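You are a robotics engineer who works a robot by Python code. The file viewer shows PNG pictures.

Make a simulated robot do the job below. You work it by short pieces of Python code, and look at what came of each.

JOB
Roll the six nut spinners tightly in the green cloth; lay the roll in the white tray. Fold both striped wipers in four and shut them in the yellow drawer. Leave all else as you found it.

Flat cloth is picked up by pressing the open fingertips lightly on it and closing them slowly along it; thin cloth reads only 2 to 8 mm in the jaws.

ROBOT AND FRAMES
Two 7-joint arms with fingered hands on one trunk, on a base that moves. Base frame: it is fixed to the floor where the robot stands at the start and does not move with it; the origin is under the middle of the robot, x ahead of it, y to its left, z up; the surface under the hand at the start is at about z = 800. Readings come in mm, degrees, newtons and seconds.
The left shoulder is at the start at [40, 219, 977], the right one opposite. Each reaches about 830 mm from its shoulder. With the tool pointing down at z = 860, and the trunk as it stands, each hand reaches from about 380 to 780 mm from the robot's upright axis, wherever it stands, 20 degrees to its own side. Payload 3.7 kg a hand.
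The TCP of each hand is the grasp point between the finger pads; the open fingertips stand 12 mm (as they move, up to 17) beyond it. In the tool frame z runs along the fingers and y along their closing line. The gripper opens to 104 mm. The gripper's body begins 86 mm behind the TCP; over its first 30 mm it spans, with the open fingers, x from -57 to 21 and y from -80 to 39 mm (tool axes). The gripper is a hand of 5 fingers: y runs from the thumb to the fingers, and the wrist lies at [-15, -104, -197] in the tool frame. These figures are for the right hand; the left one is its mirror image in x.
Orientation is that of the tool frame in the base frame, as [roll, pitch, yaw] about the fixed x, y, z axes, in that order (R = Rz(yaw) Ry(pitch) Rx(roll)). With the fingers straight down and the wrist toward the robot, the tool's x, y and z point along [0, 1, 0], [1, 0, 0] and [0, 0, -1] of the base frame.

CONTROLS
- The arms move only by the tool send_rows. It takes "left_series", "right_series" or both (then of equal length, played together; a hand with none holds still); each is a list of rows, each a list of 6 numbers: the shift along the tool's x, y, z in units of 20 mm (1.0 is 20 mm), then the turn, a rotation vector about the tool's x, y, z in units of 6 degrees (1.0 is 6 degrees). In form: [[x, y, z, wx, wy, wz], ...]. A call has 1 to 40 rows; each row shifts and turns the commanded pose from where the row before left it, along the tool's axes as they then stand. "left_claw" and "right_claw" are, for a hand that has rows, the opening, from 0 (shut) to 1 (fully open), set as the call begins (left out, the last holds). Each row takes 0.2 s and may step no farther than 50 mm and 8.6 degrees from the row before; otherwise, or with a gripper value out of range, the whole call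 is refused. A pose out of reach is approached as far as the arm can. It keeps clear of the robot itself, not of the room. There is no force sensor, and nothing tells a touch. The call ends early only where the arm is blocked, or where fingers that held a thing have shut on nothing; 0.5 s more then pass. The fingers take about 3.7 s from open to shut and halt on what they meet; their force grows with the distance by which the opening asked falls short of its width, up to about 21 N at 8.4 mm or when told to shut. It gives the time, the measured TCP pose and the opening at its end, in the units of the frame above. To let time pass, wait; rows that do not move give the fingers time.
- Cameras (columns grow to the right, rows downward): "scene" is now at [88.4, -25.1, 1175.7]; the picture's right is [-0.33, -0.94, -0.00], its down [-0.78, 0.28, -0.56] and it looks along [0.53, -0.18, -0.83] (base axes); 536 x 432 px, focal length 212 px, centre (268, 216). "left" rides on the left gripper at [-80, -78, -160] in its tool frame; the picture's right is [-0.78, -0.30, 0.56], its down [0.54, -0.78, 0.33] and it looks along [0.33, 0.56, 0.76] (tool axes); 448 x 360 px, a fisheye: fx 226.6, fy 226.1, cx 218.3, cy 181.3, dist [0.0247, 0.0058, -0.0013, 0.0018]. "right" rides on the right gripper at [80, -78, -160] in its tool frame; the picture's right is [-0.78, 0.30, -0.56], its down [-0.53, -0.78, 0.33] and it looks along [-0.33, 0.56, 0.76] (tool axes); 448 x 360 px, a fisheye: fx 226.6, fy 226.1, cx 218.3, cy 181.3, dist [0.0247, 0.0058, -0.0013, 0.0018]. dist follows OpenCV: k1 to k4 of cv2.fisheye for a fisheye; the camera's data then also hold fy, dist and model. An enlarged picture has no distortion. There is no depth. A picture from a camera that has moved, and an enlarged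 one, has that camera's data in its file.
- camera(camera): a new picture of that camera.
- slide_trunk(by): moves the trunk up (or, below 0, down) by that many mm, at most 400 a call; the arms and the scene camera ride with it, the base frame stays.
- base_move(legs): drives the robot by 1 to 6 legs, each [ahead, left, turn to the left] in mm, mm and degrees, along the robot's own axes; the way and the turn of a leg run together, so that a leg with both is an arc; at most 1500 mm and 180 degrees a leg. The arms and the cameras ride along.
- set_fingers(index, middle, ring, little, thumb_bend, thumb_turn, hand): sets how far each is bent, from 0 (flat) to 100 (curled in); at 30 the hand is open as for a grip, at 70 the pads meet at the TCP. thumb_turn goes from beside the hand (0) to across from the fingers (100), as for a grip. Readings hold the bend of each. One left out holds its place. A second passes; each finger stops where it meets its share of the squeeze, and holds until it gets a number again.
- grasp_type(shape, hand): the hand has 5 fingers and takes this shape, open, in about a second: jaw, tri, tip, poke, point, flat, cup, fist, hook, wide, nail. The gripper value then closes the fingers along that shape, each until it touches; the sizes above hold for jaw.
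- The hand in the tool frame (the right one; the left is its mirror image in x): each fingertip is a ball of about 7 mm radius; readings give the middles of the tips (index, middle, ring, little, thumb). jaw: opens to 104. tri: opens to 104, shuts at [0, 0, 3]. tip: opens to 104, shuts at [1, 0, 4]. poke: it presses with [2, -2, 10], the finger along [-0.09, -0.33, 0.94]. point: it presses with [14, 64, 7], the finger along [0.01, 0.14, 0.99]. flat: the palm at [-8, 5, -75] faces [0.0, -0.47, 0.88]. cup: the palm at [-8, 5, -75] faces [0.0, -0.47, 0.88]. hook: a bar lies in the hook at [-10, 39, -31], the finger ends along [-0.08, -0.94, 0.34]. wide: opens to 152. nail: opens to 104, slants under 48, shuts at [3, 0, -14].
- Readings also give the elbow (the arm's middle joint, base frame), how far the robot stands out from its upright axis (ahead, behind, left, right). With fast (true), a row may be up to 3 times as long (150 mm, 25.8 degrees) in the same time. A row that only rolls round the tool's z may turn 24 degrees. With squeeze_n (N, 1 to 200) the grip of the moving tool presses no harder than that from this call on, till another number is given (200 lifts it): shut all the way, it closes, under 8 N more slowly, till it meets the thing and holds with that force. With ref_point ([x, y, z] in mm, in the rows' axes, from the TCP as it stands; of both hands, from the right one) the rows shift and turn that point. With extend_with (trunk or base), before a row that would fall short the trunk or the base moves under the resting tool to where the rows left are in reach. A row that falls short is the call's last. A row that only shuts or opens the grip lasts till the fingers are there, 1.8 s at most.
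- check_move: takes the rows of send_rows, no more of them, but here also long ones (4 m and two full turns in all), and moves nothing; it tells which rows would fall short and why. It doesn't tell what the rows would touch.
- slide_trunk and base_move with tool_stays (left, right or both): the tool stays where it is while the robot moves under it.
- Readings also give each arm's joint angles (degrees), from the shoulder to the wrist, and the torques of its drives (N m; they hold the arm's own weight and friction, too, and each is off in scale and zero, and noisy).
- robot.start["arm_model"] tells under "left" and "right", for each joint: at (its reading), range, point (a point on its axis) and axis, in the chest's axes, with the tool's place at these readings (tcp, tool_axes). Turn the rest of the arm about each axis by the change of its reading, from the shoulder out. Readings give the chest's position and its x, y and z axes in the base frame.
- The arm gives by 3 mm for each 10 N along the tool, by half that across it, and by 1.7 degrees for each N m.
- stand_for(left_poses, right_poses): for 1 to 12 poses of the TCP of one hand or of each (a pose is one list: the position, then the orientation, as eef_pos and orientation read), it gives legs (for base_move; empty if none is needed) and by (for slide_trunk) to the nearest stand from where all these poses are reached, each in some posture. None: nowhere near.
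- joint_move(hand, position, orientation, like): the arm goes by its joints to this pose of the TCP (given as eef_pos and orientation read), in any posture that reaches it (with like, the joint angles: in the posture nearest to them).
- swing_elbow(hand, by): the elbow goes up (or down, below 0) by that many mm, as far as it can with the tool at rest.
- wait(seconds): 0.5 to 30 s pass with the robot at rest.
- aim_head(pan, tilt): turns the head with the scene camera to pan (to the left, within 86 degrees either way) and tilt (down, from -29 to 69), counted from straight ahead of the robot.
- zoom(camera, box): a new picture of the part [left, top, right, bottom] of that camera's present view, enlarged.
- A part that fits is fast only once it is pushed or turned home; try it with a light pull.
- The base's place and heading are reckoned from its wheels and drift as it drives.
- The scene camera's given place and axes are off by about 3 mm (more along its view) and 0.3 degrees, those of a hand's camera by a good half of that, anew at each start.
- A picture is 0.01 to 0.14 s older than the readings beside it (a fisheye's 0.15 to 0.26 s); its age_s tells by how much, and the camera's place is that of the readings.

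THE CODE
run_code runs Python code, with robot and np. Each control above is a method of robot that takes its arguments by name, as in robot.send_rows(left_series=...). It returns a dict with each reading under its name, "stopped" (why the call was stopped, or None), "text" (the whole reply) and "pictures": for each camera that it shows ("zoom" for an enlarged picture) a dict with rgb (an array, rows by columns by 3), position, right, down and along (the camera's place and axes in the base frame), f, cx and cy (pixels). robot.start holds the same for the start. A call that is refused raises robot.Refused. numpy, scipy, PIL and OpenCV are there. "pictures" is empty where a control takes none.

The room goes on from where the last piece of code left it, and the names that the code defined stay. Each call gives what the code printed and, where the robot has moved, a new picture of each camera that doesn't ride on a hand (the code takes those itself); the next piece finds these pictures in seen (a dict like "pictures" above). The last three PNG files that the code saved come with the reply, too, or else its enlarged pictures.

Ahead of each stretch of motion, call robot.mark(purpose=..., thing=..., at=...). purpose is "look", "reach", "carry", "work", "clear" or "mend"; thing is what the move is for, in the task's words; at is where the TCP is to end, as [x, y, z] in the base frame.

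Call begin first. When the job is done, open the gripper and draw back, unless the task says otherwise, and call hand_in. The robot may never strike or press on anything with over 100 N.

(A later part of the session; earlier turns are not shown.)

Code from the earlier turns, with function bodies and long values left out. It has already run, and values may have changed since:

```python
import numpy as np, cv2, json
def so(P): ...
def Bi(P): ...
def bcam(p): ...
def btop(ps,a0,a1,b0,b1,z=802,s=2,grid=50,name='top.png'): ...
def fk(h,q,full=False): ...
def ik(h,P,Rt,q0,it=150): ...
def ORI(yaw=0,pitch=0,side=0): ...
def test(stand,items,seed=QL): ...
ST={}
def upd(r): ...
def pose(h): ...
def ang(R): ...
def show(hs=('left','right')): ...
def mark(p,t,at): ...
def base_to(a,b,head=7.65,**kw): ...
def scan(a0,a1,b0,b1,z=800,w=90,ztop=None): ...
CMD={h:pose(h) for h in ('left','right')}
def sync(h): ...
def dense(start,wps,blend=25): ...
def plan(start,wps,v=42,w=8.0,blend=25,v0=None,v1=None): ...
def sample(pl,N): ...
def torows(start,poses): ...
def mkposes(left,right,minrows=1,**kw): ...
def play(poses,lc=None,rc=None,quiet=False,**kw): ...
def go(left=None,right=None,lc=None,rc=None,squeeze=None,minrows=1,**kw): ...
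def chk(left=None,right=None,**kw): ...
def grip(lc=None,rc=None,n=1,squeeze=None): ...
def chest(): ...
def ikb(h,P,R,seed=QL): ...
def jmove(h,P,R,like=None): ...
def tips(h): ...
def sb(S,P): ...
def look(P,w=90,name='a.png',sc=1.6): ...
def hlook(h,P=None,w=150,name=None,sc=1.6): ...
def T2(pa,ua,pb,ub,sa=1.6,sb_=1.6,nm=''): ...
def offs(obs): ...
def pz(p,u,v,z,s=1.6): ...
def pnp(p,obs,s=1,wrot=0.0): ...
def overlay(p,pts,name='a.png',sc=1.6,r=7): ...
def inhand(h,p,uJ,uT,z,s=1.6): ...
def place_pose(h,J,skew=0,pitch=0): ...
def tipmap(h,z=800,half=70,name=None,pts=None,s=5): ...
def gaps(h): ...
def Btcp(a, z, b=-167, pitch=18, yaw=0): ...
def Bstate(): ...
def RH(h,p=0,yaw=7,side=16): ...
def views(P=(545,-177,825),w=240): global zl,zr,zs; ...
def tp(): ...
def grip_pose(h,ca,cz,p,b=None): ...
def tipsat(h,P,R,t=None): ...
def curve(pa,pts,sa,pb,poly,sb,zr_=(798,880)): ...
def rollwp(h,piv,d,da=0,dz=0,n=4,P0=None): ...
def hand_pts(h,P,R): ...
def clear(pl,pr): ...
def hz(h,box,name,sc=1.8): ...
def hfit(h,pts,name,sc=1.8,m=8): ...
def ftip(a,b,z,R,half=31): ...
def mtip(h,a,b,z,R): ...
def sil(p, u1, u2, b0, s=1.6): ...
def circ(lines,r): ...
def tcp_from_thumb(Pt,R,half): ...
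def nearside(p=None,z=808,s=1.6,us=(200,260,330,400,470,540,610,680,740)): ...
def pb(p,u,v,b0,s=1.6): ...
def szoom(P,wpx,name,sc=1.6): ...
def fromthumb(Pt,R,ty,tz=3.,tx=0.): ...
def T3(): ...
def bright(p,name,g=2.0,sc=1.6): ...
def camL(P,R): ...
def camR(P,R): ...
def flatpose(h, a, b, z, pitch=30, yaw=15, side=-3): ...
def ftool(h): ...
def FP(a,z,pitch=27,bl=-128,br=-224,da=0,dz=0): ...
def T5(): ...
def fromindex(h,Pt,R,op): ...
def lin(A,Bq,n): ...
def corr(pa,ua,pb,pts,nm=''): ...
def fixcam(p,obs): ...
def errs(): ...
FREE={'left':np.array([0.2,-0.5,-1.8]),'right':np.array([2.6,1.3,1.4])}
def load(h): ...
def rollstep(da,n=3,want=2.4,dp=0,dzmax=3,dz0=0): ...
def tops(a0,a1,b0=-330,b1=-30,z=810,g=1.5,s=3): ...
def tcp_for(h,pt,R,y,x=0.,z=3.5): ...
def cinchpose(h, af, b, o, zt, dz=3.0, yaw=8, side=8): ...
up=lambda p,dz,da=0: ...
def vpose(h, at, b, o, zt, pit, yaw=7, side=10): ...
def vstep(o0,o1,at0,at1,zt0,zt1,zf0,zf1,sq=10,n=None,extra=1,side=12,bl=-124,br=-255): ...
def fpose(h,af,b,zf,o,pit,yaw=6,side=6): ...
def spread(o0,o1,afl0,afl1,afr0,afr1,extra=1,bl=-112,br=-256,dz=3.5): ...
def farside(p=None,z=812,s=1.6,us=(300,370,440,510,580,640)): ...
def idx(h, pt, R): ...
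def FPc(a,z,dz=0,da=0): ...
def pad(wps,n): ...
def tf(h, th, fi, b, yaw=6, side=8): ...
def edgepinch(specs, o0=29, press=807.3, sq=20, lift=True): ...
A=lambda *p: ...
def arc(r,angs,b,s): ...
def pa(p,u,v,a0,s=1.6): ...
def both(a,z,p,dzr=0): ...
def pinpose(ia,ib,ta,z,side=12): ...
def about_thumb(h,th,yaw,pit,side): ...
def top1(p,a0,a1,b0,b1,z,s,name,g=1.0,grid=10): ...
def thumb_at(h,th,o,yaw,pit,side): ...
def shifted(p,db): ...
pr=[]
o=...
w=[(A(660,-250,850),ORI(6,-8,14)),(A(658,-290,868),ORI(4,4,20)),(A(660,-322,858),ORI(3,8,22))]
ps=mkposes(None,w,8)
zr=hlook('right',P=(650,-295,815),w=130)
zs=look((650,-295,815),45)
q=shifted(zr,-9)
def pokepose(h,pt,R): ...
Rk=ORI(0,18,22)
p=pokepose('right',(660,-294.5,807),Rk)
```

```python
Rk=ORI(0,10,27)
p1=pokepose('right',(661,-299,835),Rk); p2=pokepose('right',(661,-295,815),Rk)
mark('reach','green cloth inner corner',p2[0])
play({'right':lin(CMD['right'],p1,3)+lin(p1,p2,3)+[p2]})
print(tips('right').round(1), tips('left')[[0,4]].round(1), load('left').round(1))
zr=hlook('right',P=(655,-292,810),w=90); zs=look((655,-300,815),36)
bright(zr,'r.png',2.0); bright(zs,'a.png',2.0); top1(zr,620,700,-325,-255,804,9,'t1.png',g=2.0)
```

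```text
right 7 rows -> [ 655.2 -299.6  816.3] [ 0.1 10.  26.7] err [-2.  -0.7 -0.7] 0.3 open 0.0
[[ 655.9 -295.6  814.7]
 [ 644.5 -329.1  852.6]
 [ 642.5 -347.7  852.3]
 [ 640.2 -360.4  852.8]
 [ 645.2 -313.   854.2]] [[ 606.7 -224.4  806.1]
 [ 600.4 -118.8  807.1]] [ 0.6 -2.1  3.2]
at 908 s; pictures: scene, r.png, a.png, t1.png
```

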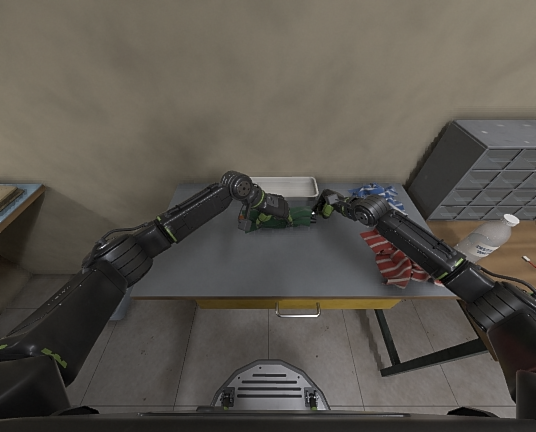

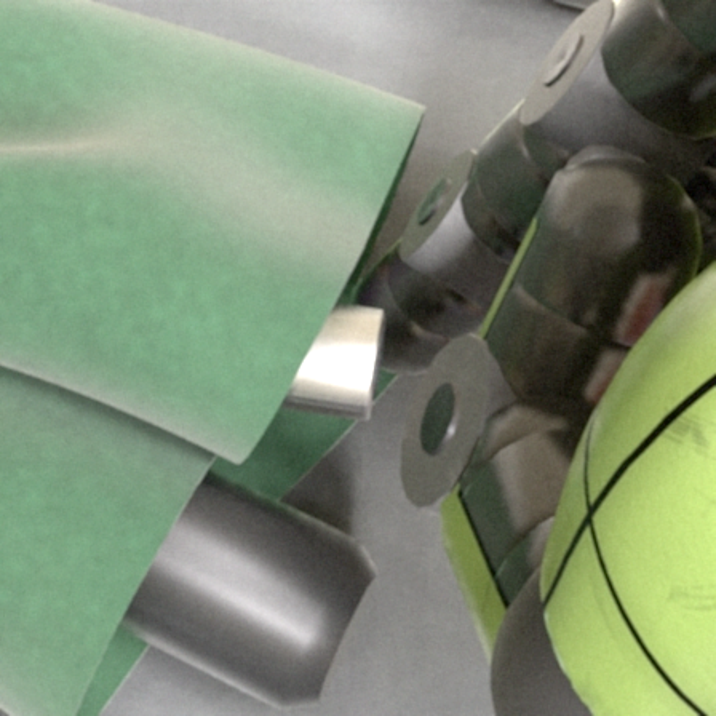

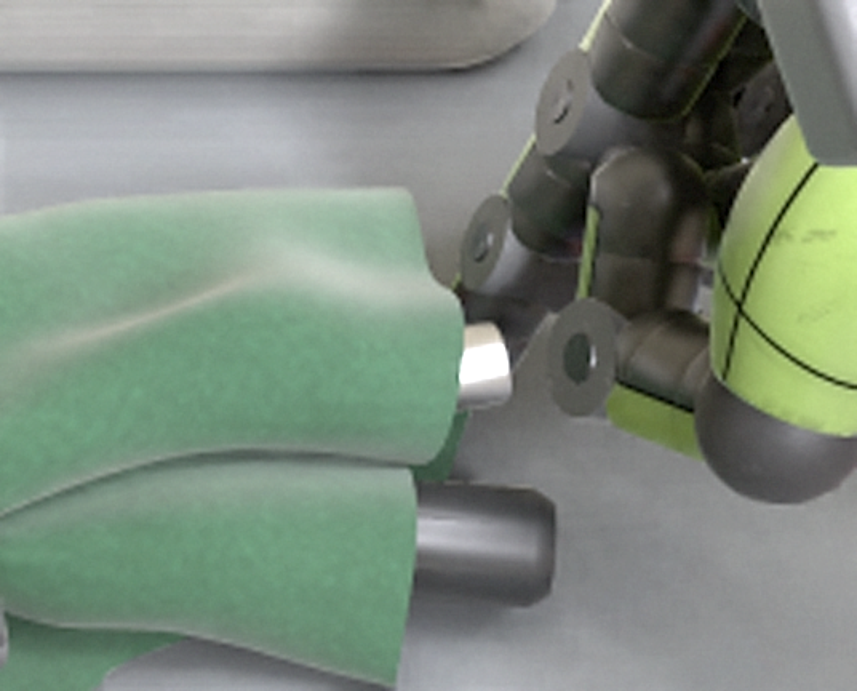

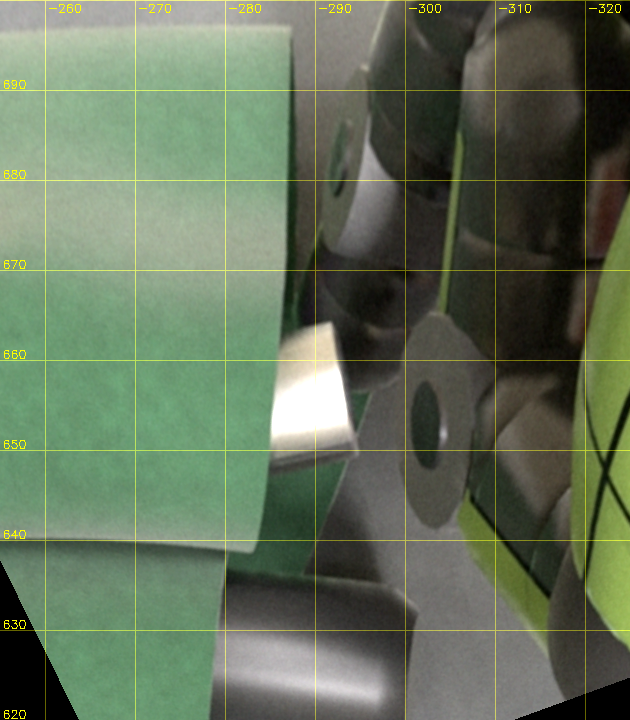

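```python
mark('work','green cloth inner corner',CMD['right'][0]+A(23,0,-10))
P0=CMD['right'][0]; 
pa_=(P0+A(3,1.8,-3),Rk); pb_=(P0+A(3,1.8,-9.5),Rk)
play({'right':[pa_]+lin(pa_,pb_,2)+[pb_]},quiet=True)
print(tips('right')[0].round(1),load('right').round(1))
pc_=(pb_[0]+A(20,-2,0),Rk)
play({'right':lin(pb_,pc_,5)+[pc_]},quiet=True)
print(tips('right')[0].round(1),load('right').round(1), tips('left')[[0,4]].round(1), load('left').round(1))
zr=hlook('right',P=(660,-275,810),w=140); zs=look((655,-275,815),50)
bright(zr,'r.png',2.0); bright(zs,'a.png',2.0); top1(zr,590,720,-325,-225,804,6,'t1.png',g=2.0)
```

```text
[ 658.2 -295.   807.3] [-0.8 -0.3  1.4]
[ 680.5 -295.3  807.3] [-1.3 -0.3  1.8] [[ 606.4 -224.   806. ]
 [ 598.8 -118.3  806.4]] [ 1.  -2.1  3.3]
at 911 s; pictures: scene, r.png, a.png, t1.png
```

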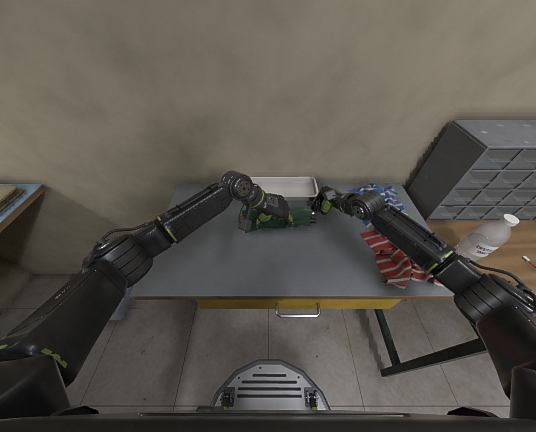

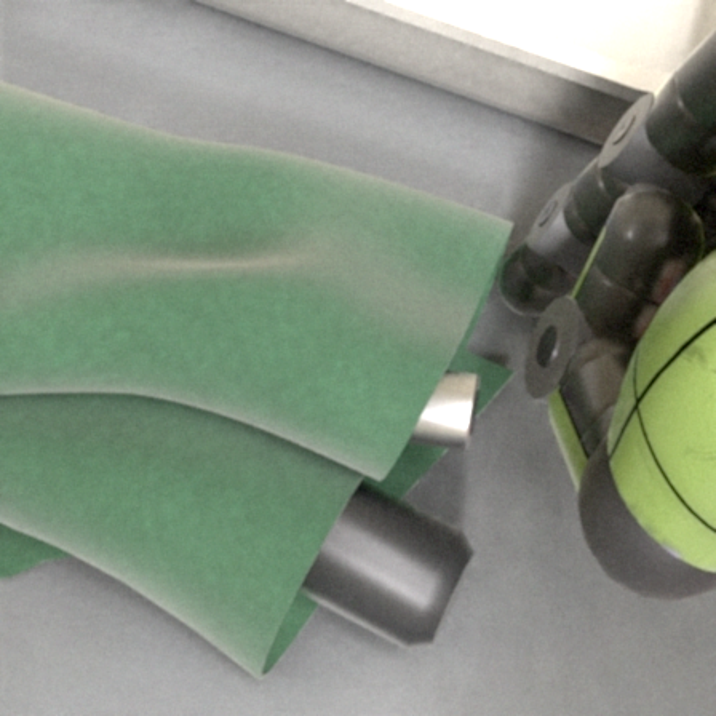

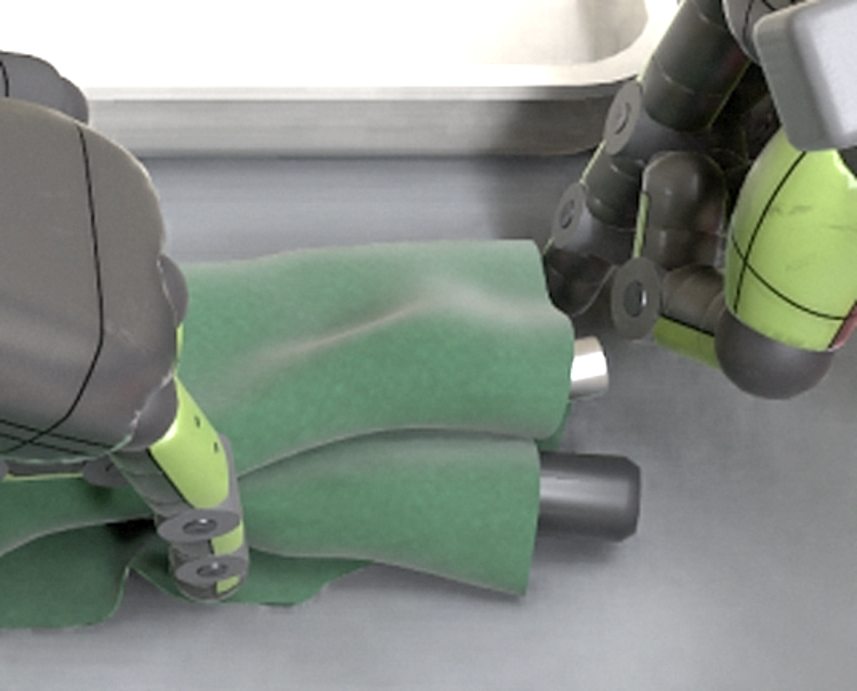

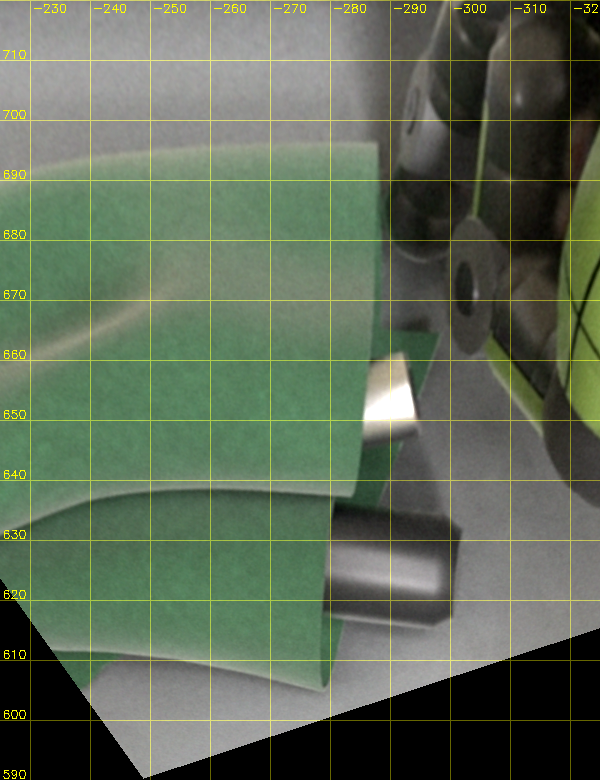

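```python
mark('mend','green cloth inner corner',CMD['right'][0])
off=CMD['right'][0]-tips('right')[0]; off[2]=CMD['right'][0][2]-(tips('right')[0][2]-2.1); print(off)
def ip(a,b,z): return (A(a,b,z)+off,Rk)
ps=[ip(676,-296,813),ip(665,-294,817),ip(656.5,-291,816),ip(656.5,-291,811),ip(656.5,-291,807),ip(656.5,-291,803.8),ip(656.5,-291,803.8)]
play({'right':ps},quiet=True)
print(tips('right')[0].round(1),load('right').round(1))
play({'right':lin(ps[-1],ip(670,-297,803.8),4)+[ip(670,-297,803.8)]},quiet=True)
print(tips('right')[0].round(1),load('right').round(1), tips('left')[[0,4]].round(1), load('left').round(1))
zr=hlook('right',P=(660,-275,810),w=140); zs=look((655,-275,815),50)
bright(zr,'r.png',2.0); bright(zs,'a.png',2.0); top1(zr,590,720,-325,-225,804,6,'t1.png',g=2.0)
```

```text
[-0.33756805 -3.83474522  2.25116373]
[ 654.  -290.9  807.8] [-0.9 -0.9  2.9]
[ 666.2 -295.6  807.4] [-2.2  0.5  2.5] [[ 607.6 -223.9  806.3]
 [ 598.4 -118.8  806.3]] [ 0.6 -2.5  3.4]
at 915 s; pictures: scene, r.png, a.png, t1.png
```

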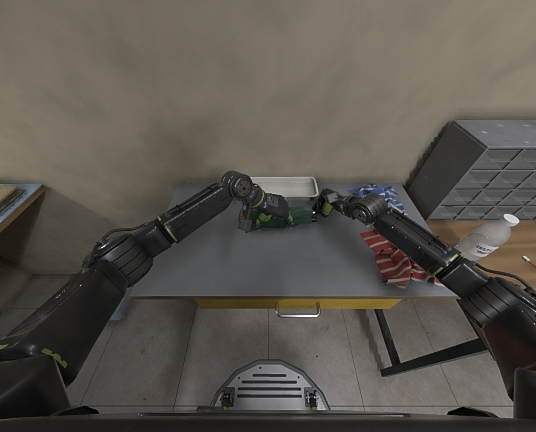

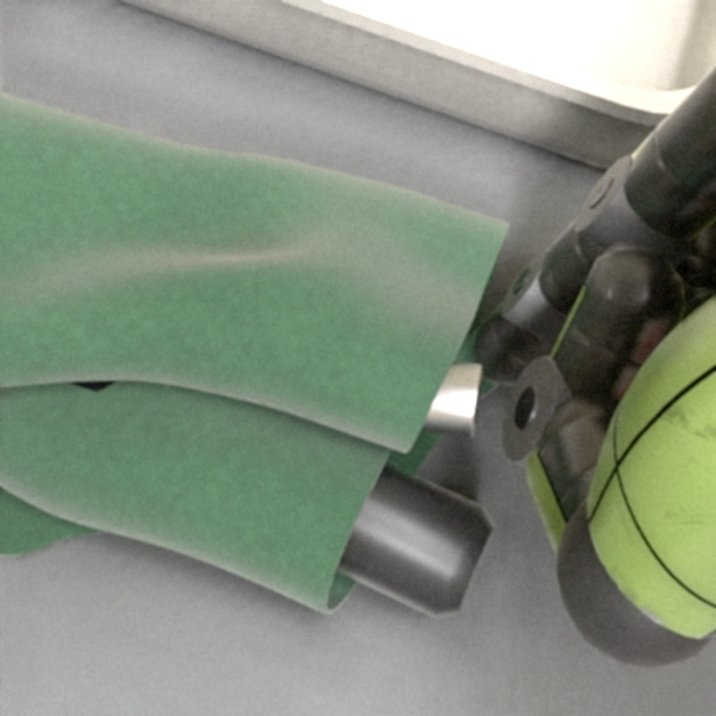

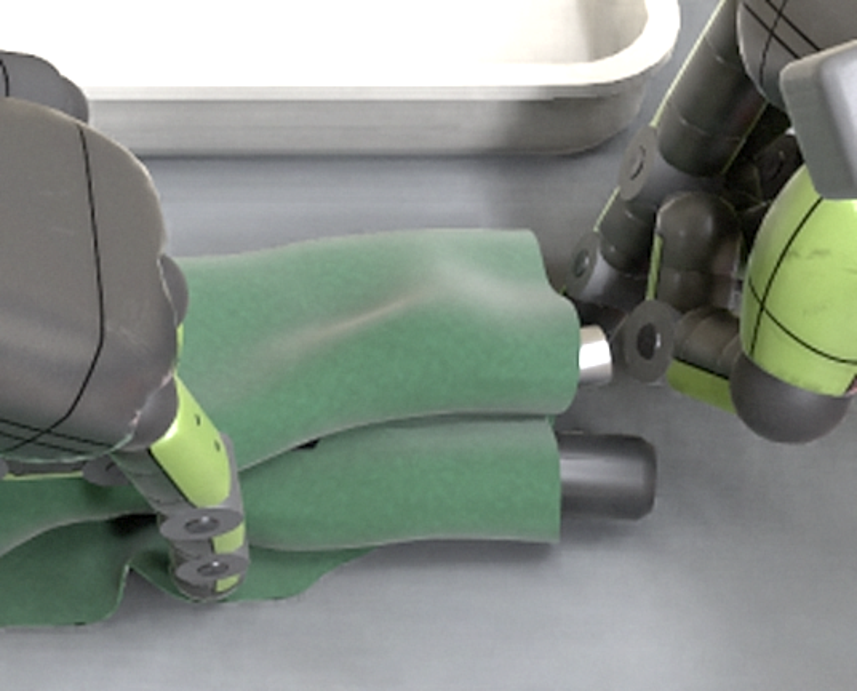

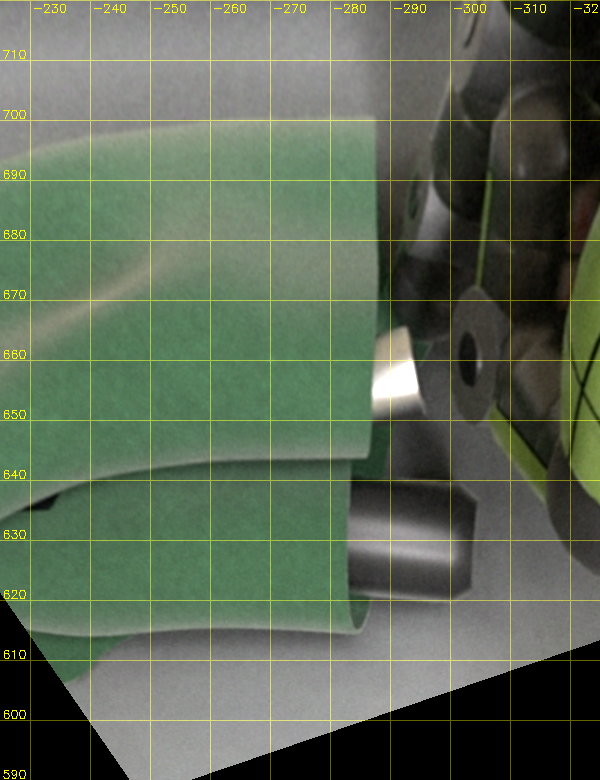

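```python
mark('work','green cloth inner corner',ip(692,-298,803.8)[0])
play({'right':lin(CMD['right'],ip(692,-298.5,803.8),6)+[ip(692,-298.5,803.8)]},quiet=True)
print(tips('right')[0].round(1),load('right').round(1), tips('left')[[0,4]].round(1), load('left').round(1))
zr=hlook('right',P=(668,-270,810),w=150); zs=look((660,-270,815),55)
bright(zr,'r.png',2.0); bright(zs,'a.png',2.0); top1(zr,590,730,-325,-215,812,6,'t1.png',g=2.0)
```

```text
[ 689.9 -299.   806.6] [-2.2  0.1  2.7] [[ 607.8 -223.   805.6]
 [ 598.5 -118.6  806.3]] [ 0.7 -2.3  3.2]
at 918 s; pictures: scene, r.png, a.png, t1.png
```

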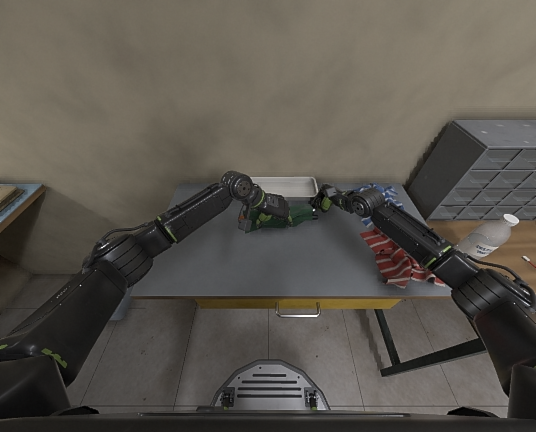

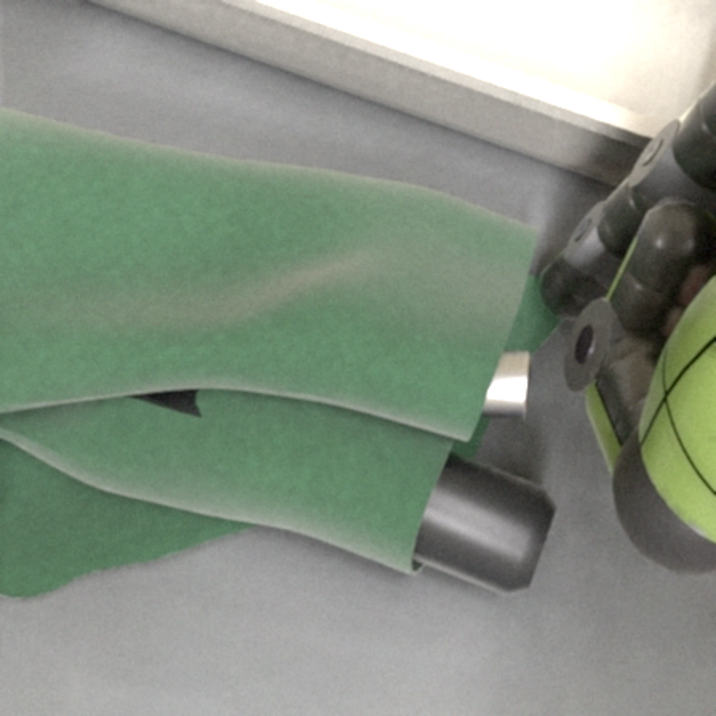

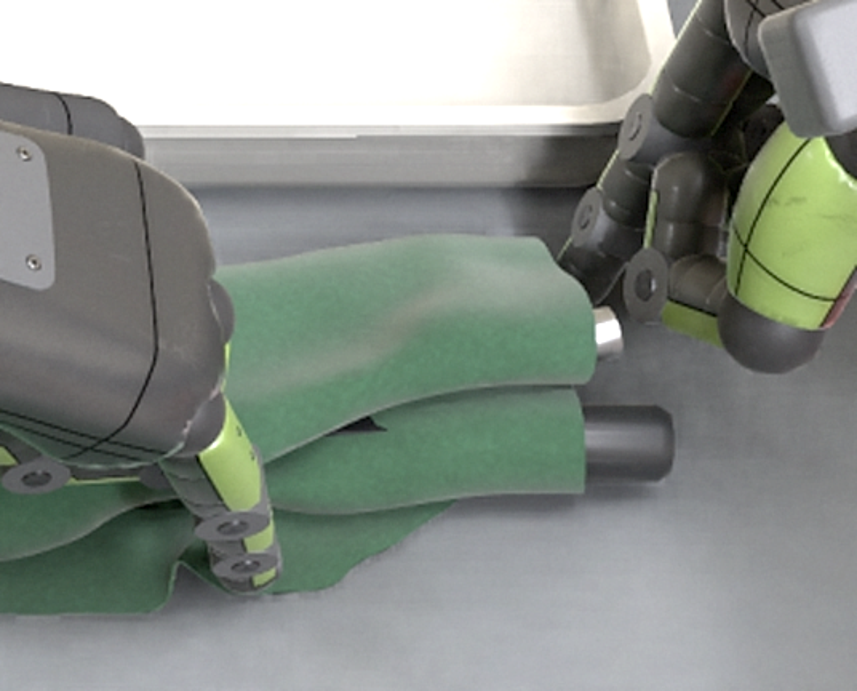

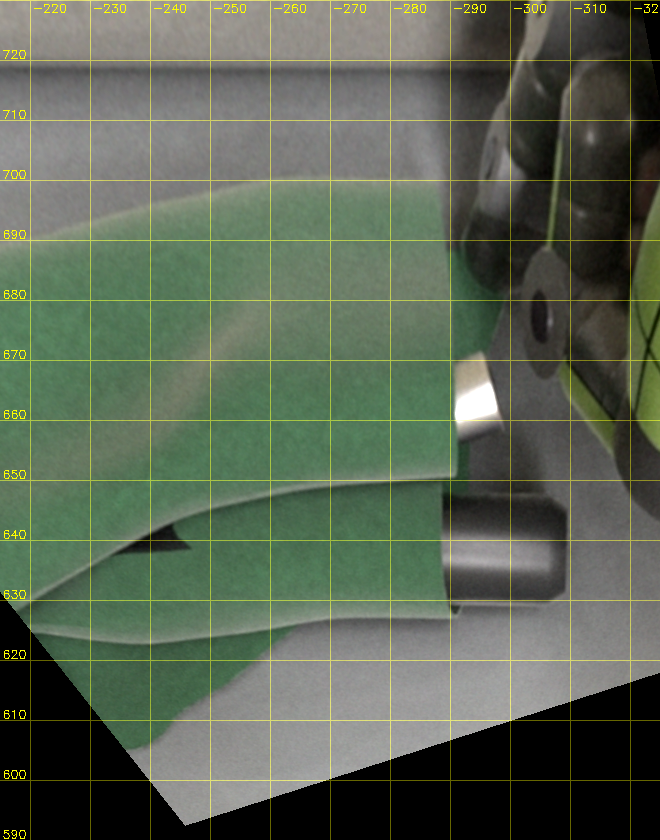

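```python
P0,R0=CMD['left']
p1=(P0+A(-20,0,0),R0)
mark('work','green cloth tail',p1[0])
play({'left':lin(CMD['left'],p1,6)+[p1]},quiet=True)
print(tips('right')[0].round(1),load('right').round(1), tips('left')[[0,4]].round(1), load('left').round(1))
zr=hlook('right',P=(660,-260,810),w=170); zs=look((650,-230,815),80)
bright(zr,'r.png',2.0); bright(zs,'a.png',2.0); top1(zr,570,730,-325,-195,812,5,'t1.png',g=2.0)
```

```text
[ 692.  -298.2  806.7] [-2.   0.2  2.8] [[ 589.4 -222.8  805.4]
 [ 581.7 -118.4  807.3]] [ 2.3 -1.7  3.4]
at 920 s; pictures: scene, r.png, a.png, t1.png
```

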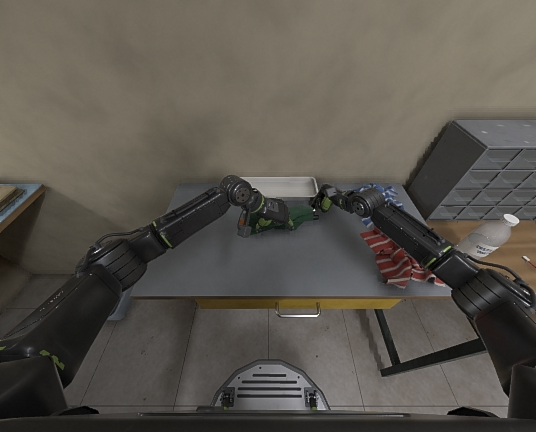

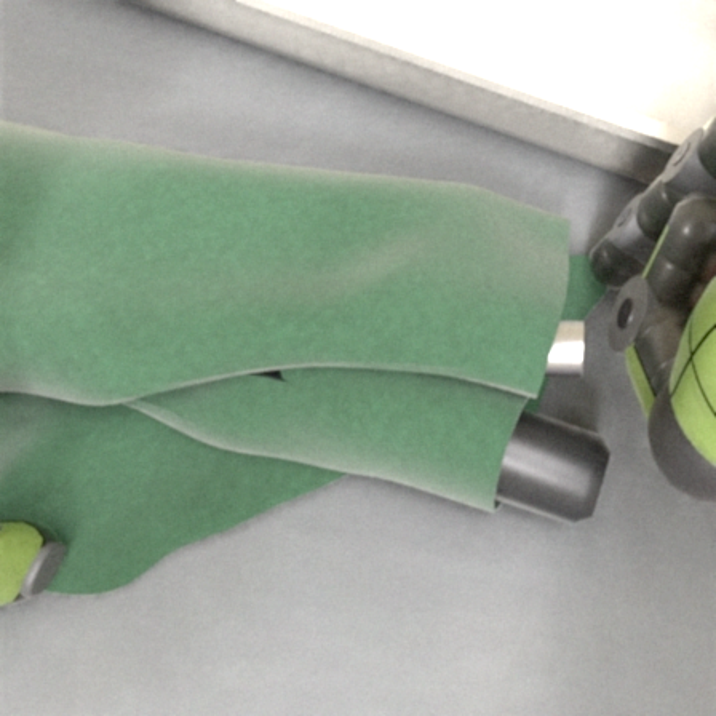

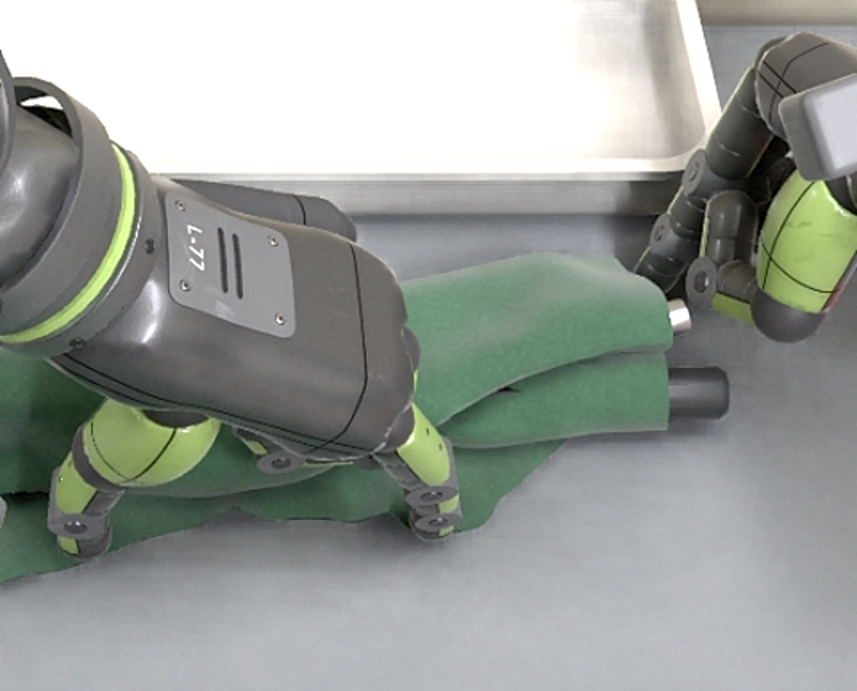

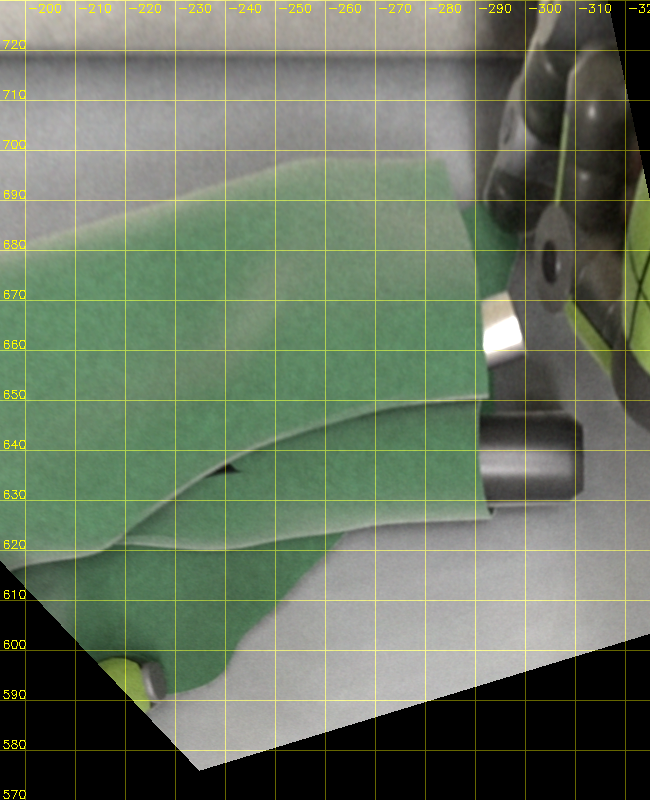

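```python
zr=hlook('right',P=(650,-290,815),w=70); zs=look((650,-300,818),30)
bright(zr,'r.png',2.6); bright(zs,'a.png',2.6)
print(Bi(zr['position']))
```

```text
[ 581.61687859 -303.9306772   972.        ]
at 923 s; pictures: r.png, a.png
```

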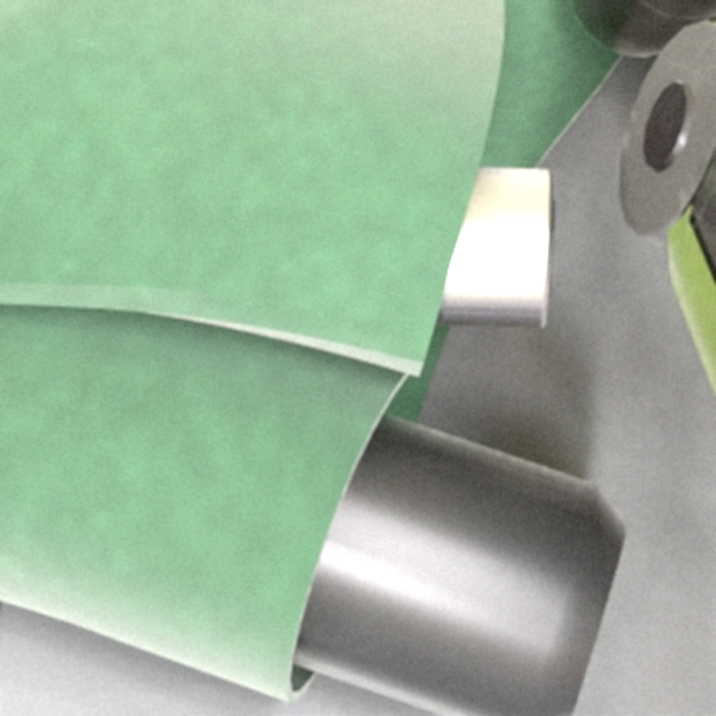

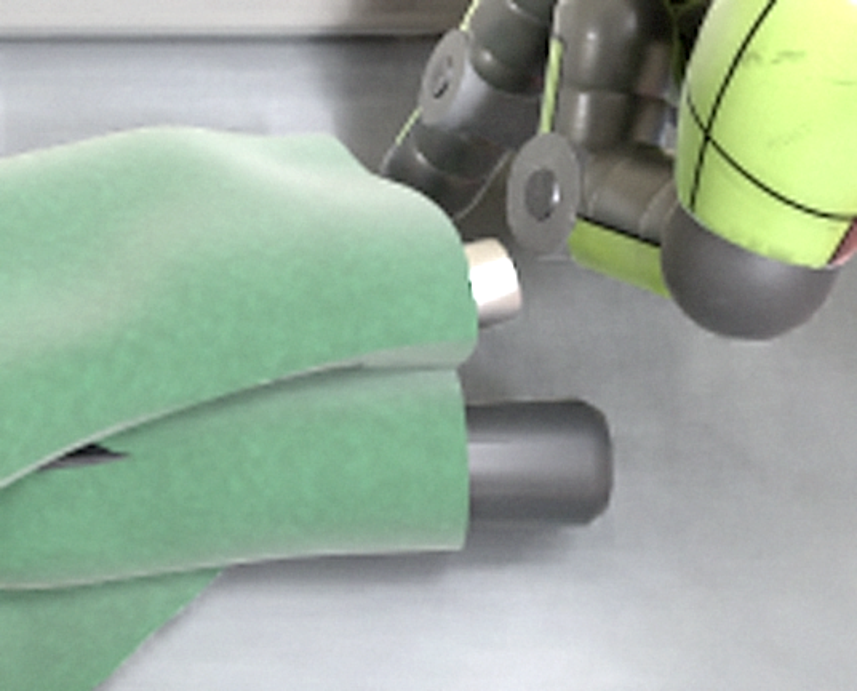

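```python
mark('mend','black nut spinner',ip(638,-293,812)[0])
ps=[ip(692,-299,812),ip(688,-310,820),ip(672,-322,826),ip(650,-327,822),ip(639,-326,814),ip(638.5,-322,812.5)]
ps+=lin(ps[-1],ip(638.5,-294,812.5),6)+[ip(638.5,-294,812.5)]
play({'right':ps},quiet=True)
print(tips('right')[0].round(1),load('right').round(1), tips('left')[[0,4]].round(1), load('left').round(1))
zr=hlook('right',P=(655,-270,810),w=170); zs=look((630,-180,815),125)
bright(zr,'r.png',2.0); bright(zs,'a.png',2.0)
```

```text
[ 635.4 -294.3  814.5] [-2.1 -0.4 -0.2] [[ 587.  -222.9  805.7]
 [ 579.9 -117.9  807.8]] [ 1.5 -1.9  3.3]
at 927 s; pictures: scene, r.png, a.png
```

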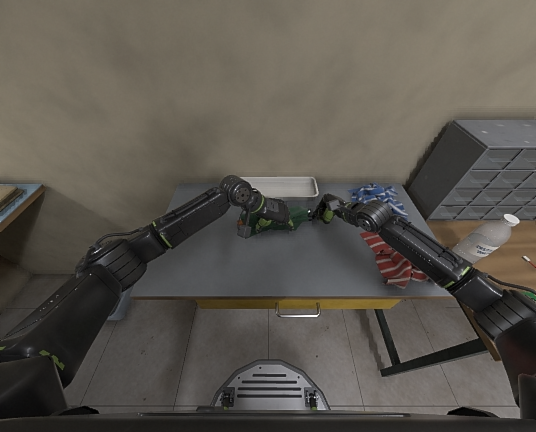

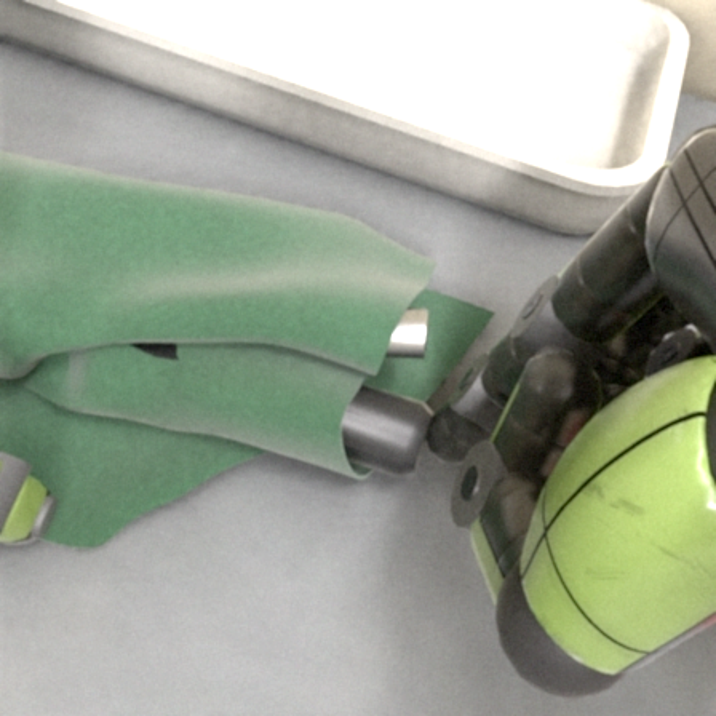

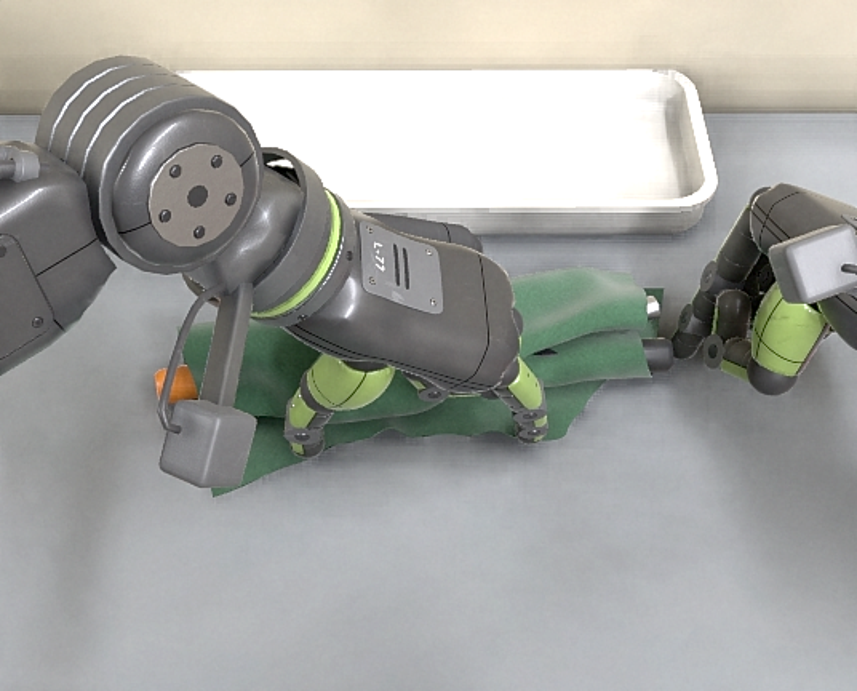

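```python
mark('reach','orange nut spinner',(630,-25,850))
w=[(CMD['left'][0]+A(-2,3,24),CMD['left'][1]),(A(570,-130,866),ORI(-70,0,5)),(A(618,-22,856),ORI(-2,8,-20))]
go(left=w,minrows=13,lc=40)
upd(robot.grasp_type(shape='poke',hand='left'))
zl=hlook('left',P=(620,-110,815),w=280); zr=hlook('right',P=(640,-220,810),w=280); zs=look((630,-175,815),125)
tops(540,720,-330,-10,z=814,s=3)
```

```text
left 13 rows -> [617.3 -23.2 854. ] [ -2.2   8.2 -20.1] err [-0.7 -1.2 -2. ] 0.3 open 39.4
at 932 s; pictures: scene, t1.png, t2.png, t3.png
```

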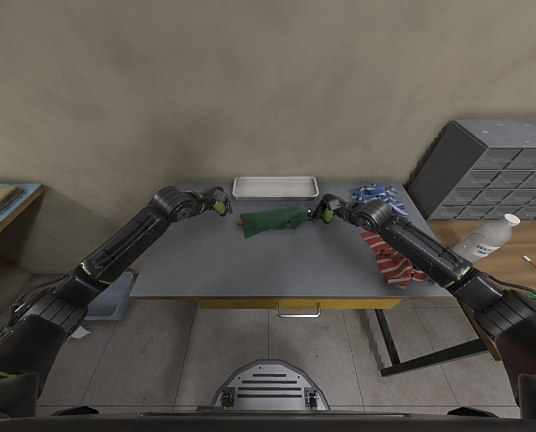

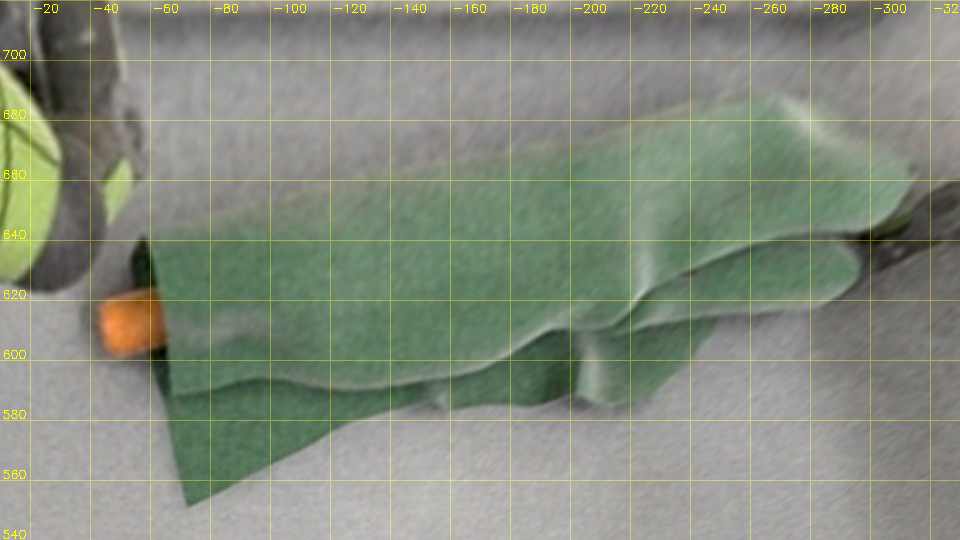

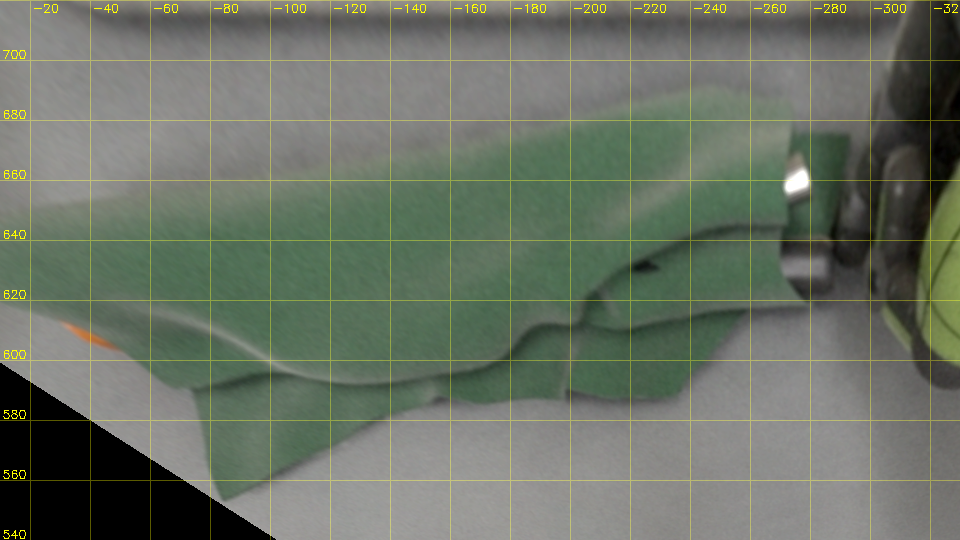

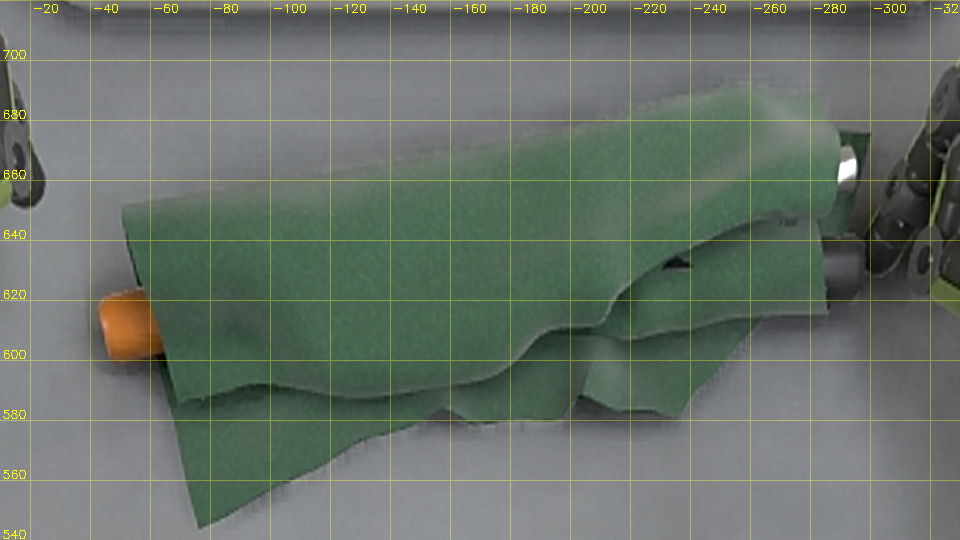

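```python
mark('reach','green cloth roll',(650,-228,862))
wl=[(A(620,-98,864),ORI(0,0,-12))]
wr=[(CMD['right'][0]+A(0,-8,10),Rk),(A(640,-290,862),ORI(6,5,20)),(A(648,-228,868),ORI(12,0,12))]
ps=mkposes(wl,wr,8); print(min(clear(a,b) for a,b in zip(ps['left'],ps['right'])))
play(ps,quiet=True)
upd(robot.grasp_type(shape='tri',hand='left')); upd(robot.grasp_type(shape='tri',hand='right'))
T3()
zl=hlook('left',P=(630,-160,815),w=280); zr=hlook('right',P=(635,-180,815),w=280); zs=look((630,-175,815),125)
tops(540,720,-330,-10,z=816,s=3)
```

```text
6.870811998638352
L [[677.2, -107.5, 861.0], [679.1, -89.9, 855.7], [560.7, -98.7, 860.4]] 97.9 
R [[696.3, -209.1, 864.2], [698.4, -224.6, 862.0], [590.1, -239.2, 865.4]] 94.4
at 938 s; pictures: scene, t1.png, t2.png, t3.png
```

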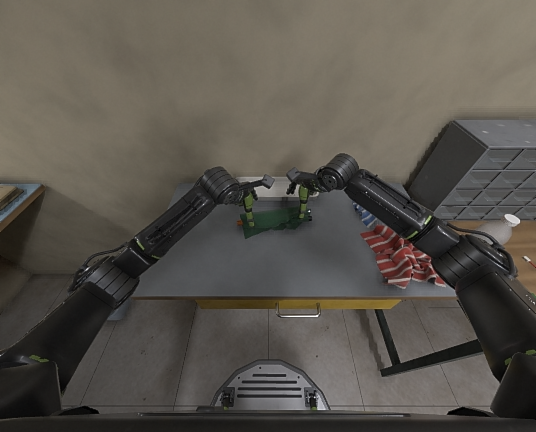

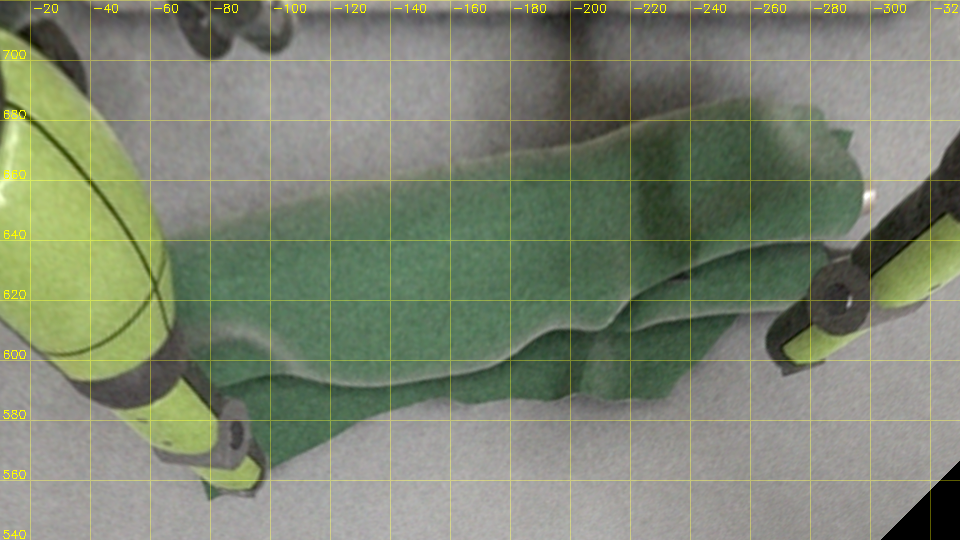

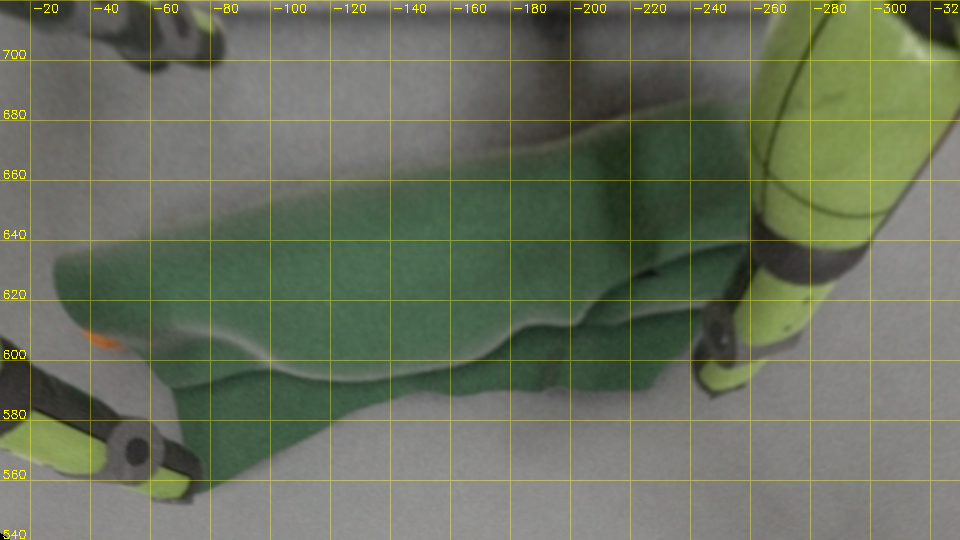

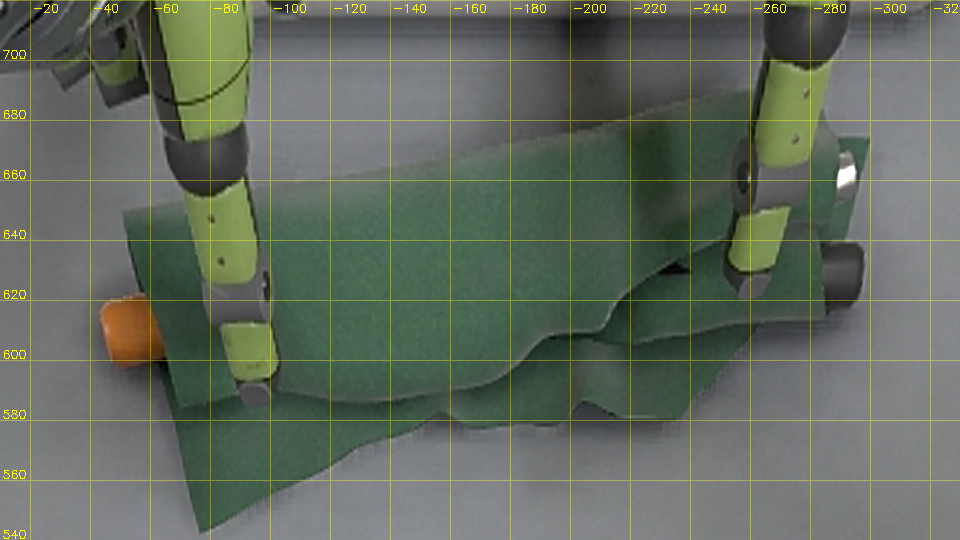

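```python
mark('reach','green cloth roll',(649,-234,816))
pR,oR=tf('right',(603,812),(694,811.5),-234,11,12)
print(oR,clear(CMD['left'],pR))
play({'right':lin(CMD['right'],pR,6)+[pR]},rc=oR,quiet=True)
T3(); print(load('right').round(1))
mark('work','green cloth roll',(625,-234,826))
play({'right':[pR]*9},rc=14,squeeze_n=7,quiet=True)
T3(); print(load('right').round(1))
zl=hlook('left',P=(640,-220,820),w=200); zr=hlook('right',P=(640,-200,820),w=240); zs=look((640,-200,825),100)
bright(zl,'l.png',1.6); bright(zr,'r.png',1.9); bright(zs,'a.png',1.9)
```

```text
75.50137361600648 28.65298350560272
L [[677.2, -107.6, 860.8], [679.1, -90.0, 855.5], [560.6, -98.8, 860.2]] 97.9 
R [[686.9, -218.7, 812.1], [691.8, -234.7, 808.9], [600.7, -243.5, 811.0]] 78.0
[-2.3 -1.1 -0.9]
L [[677.2, -107.6, 860.9], [679.1, -90.0, 855.6], [560.6, -98.8, 860.3]] 97.9 
R [[661.6, -223.3, 812.2], [664.0, -239.2, 807.4], [617.2, -241.7, 811.8]] 28.5
[-2.3 -1.2 -0.8]
at 944 s; pictures: scene, l.png, r.png, a.png
```

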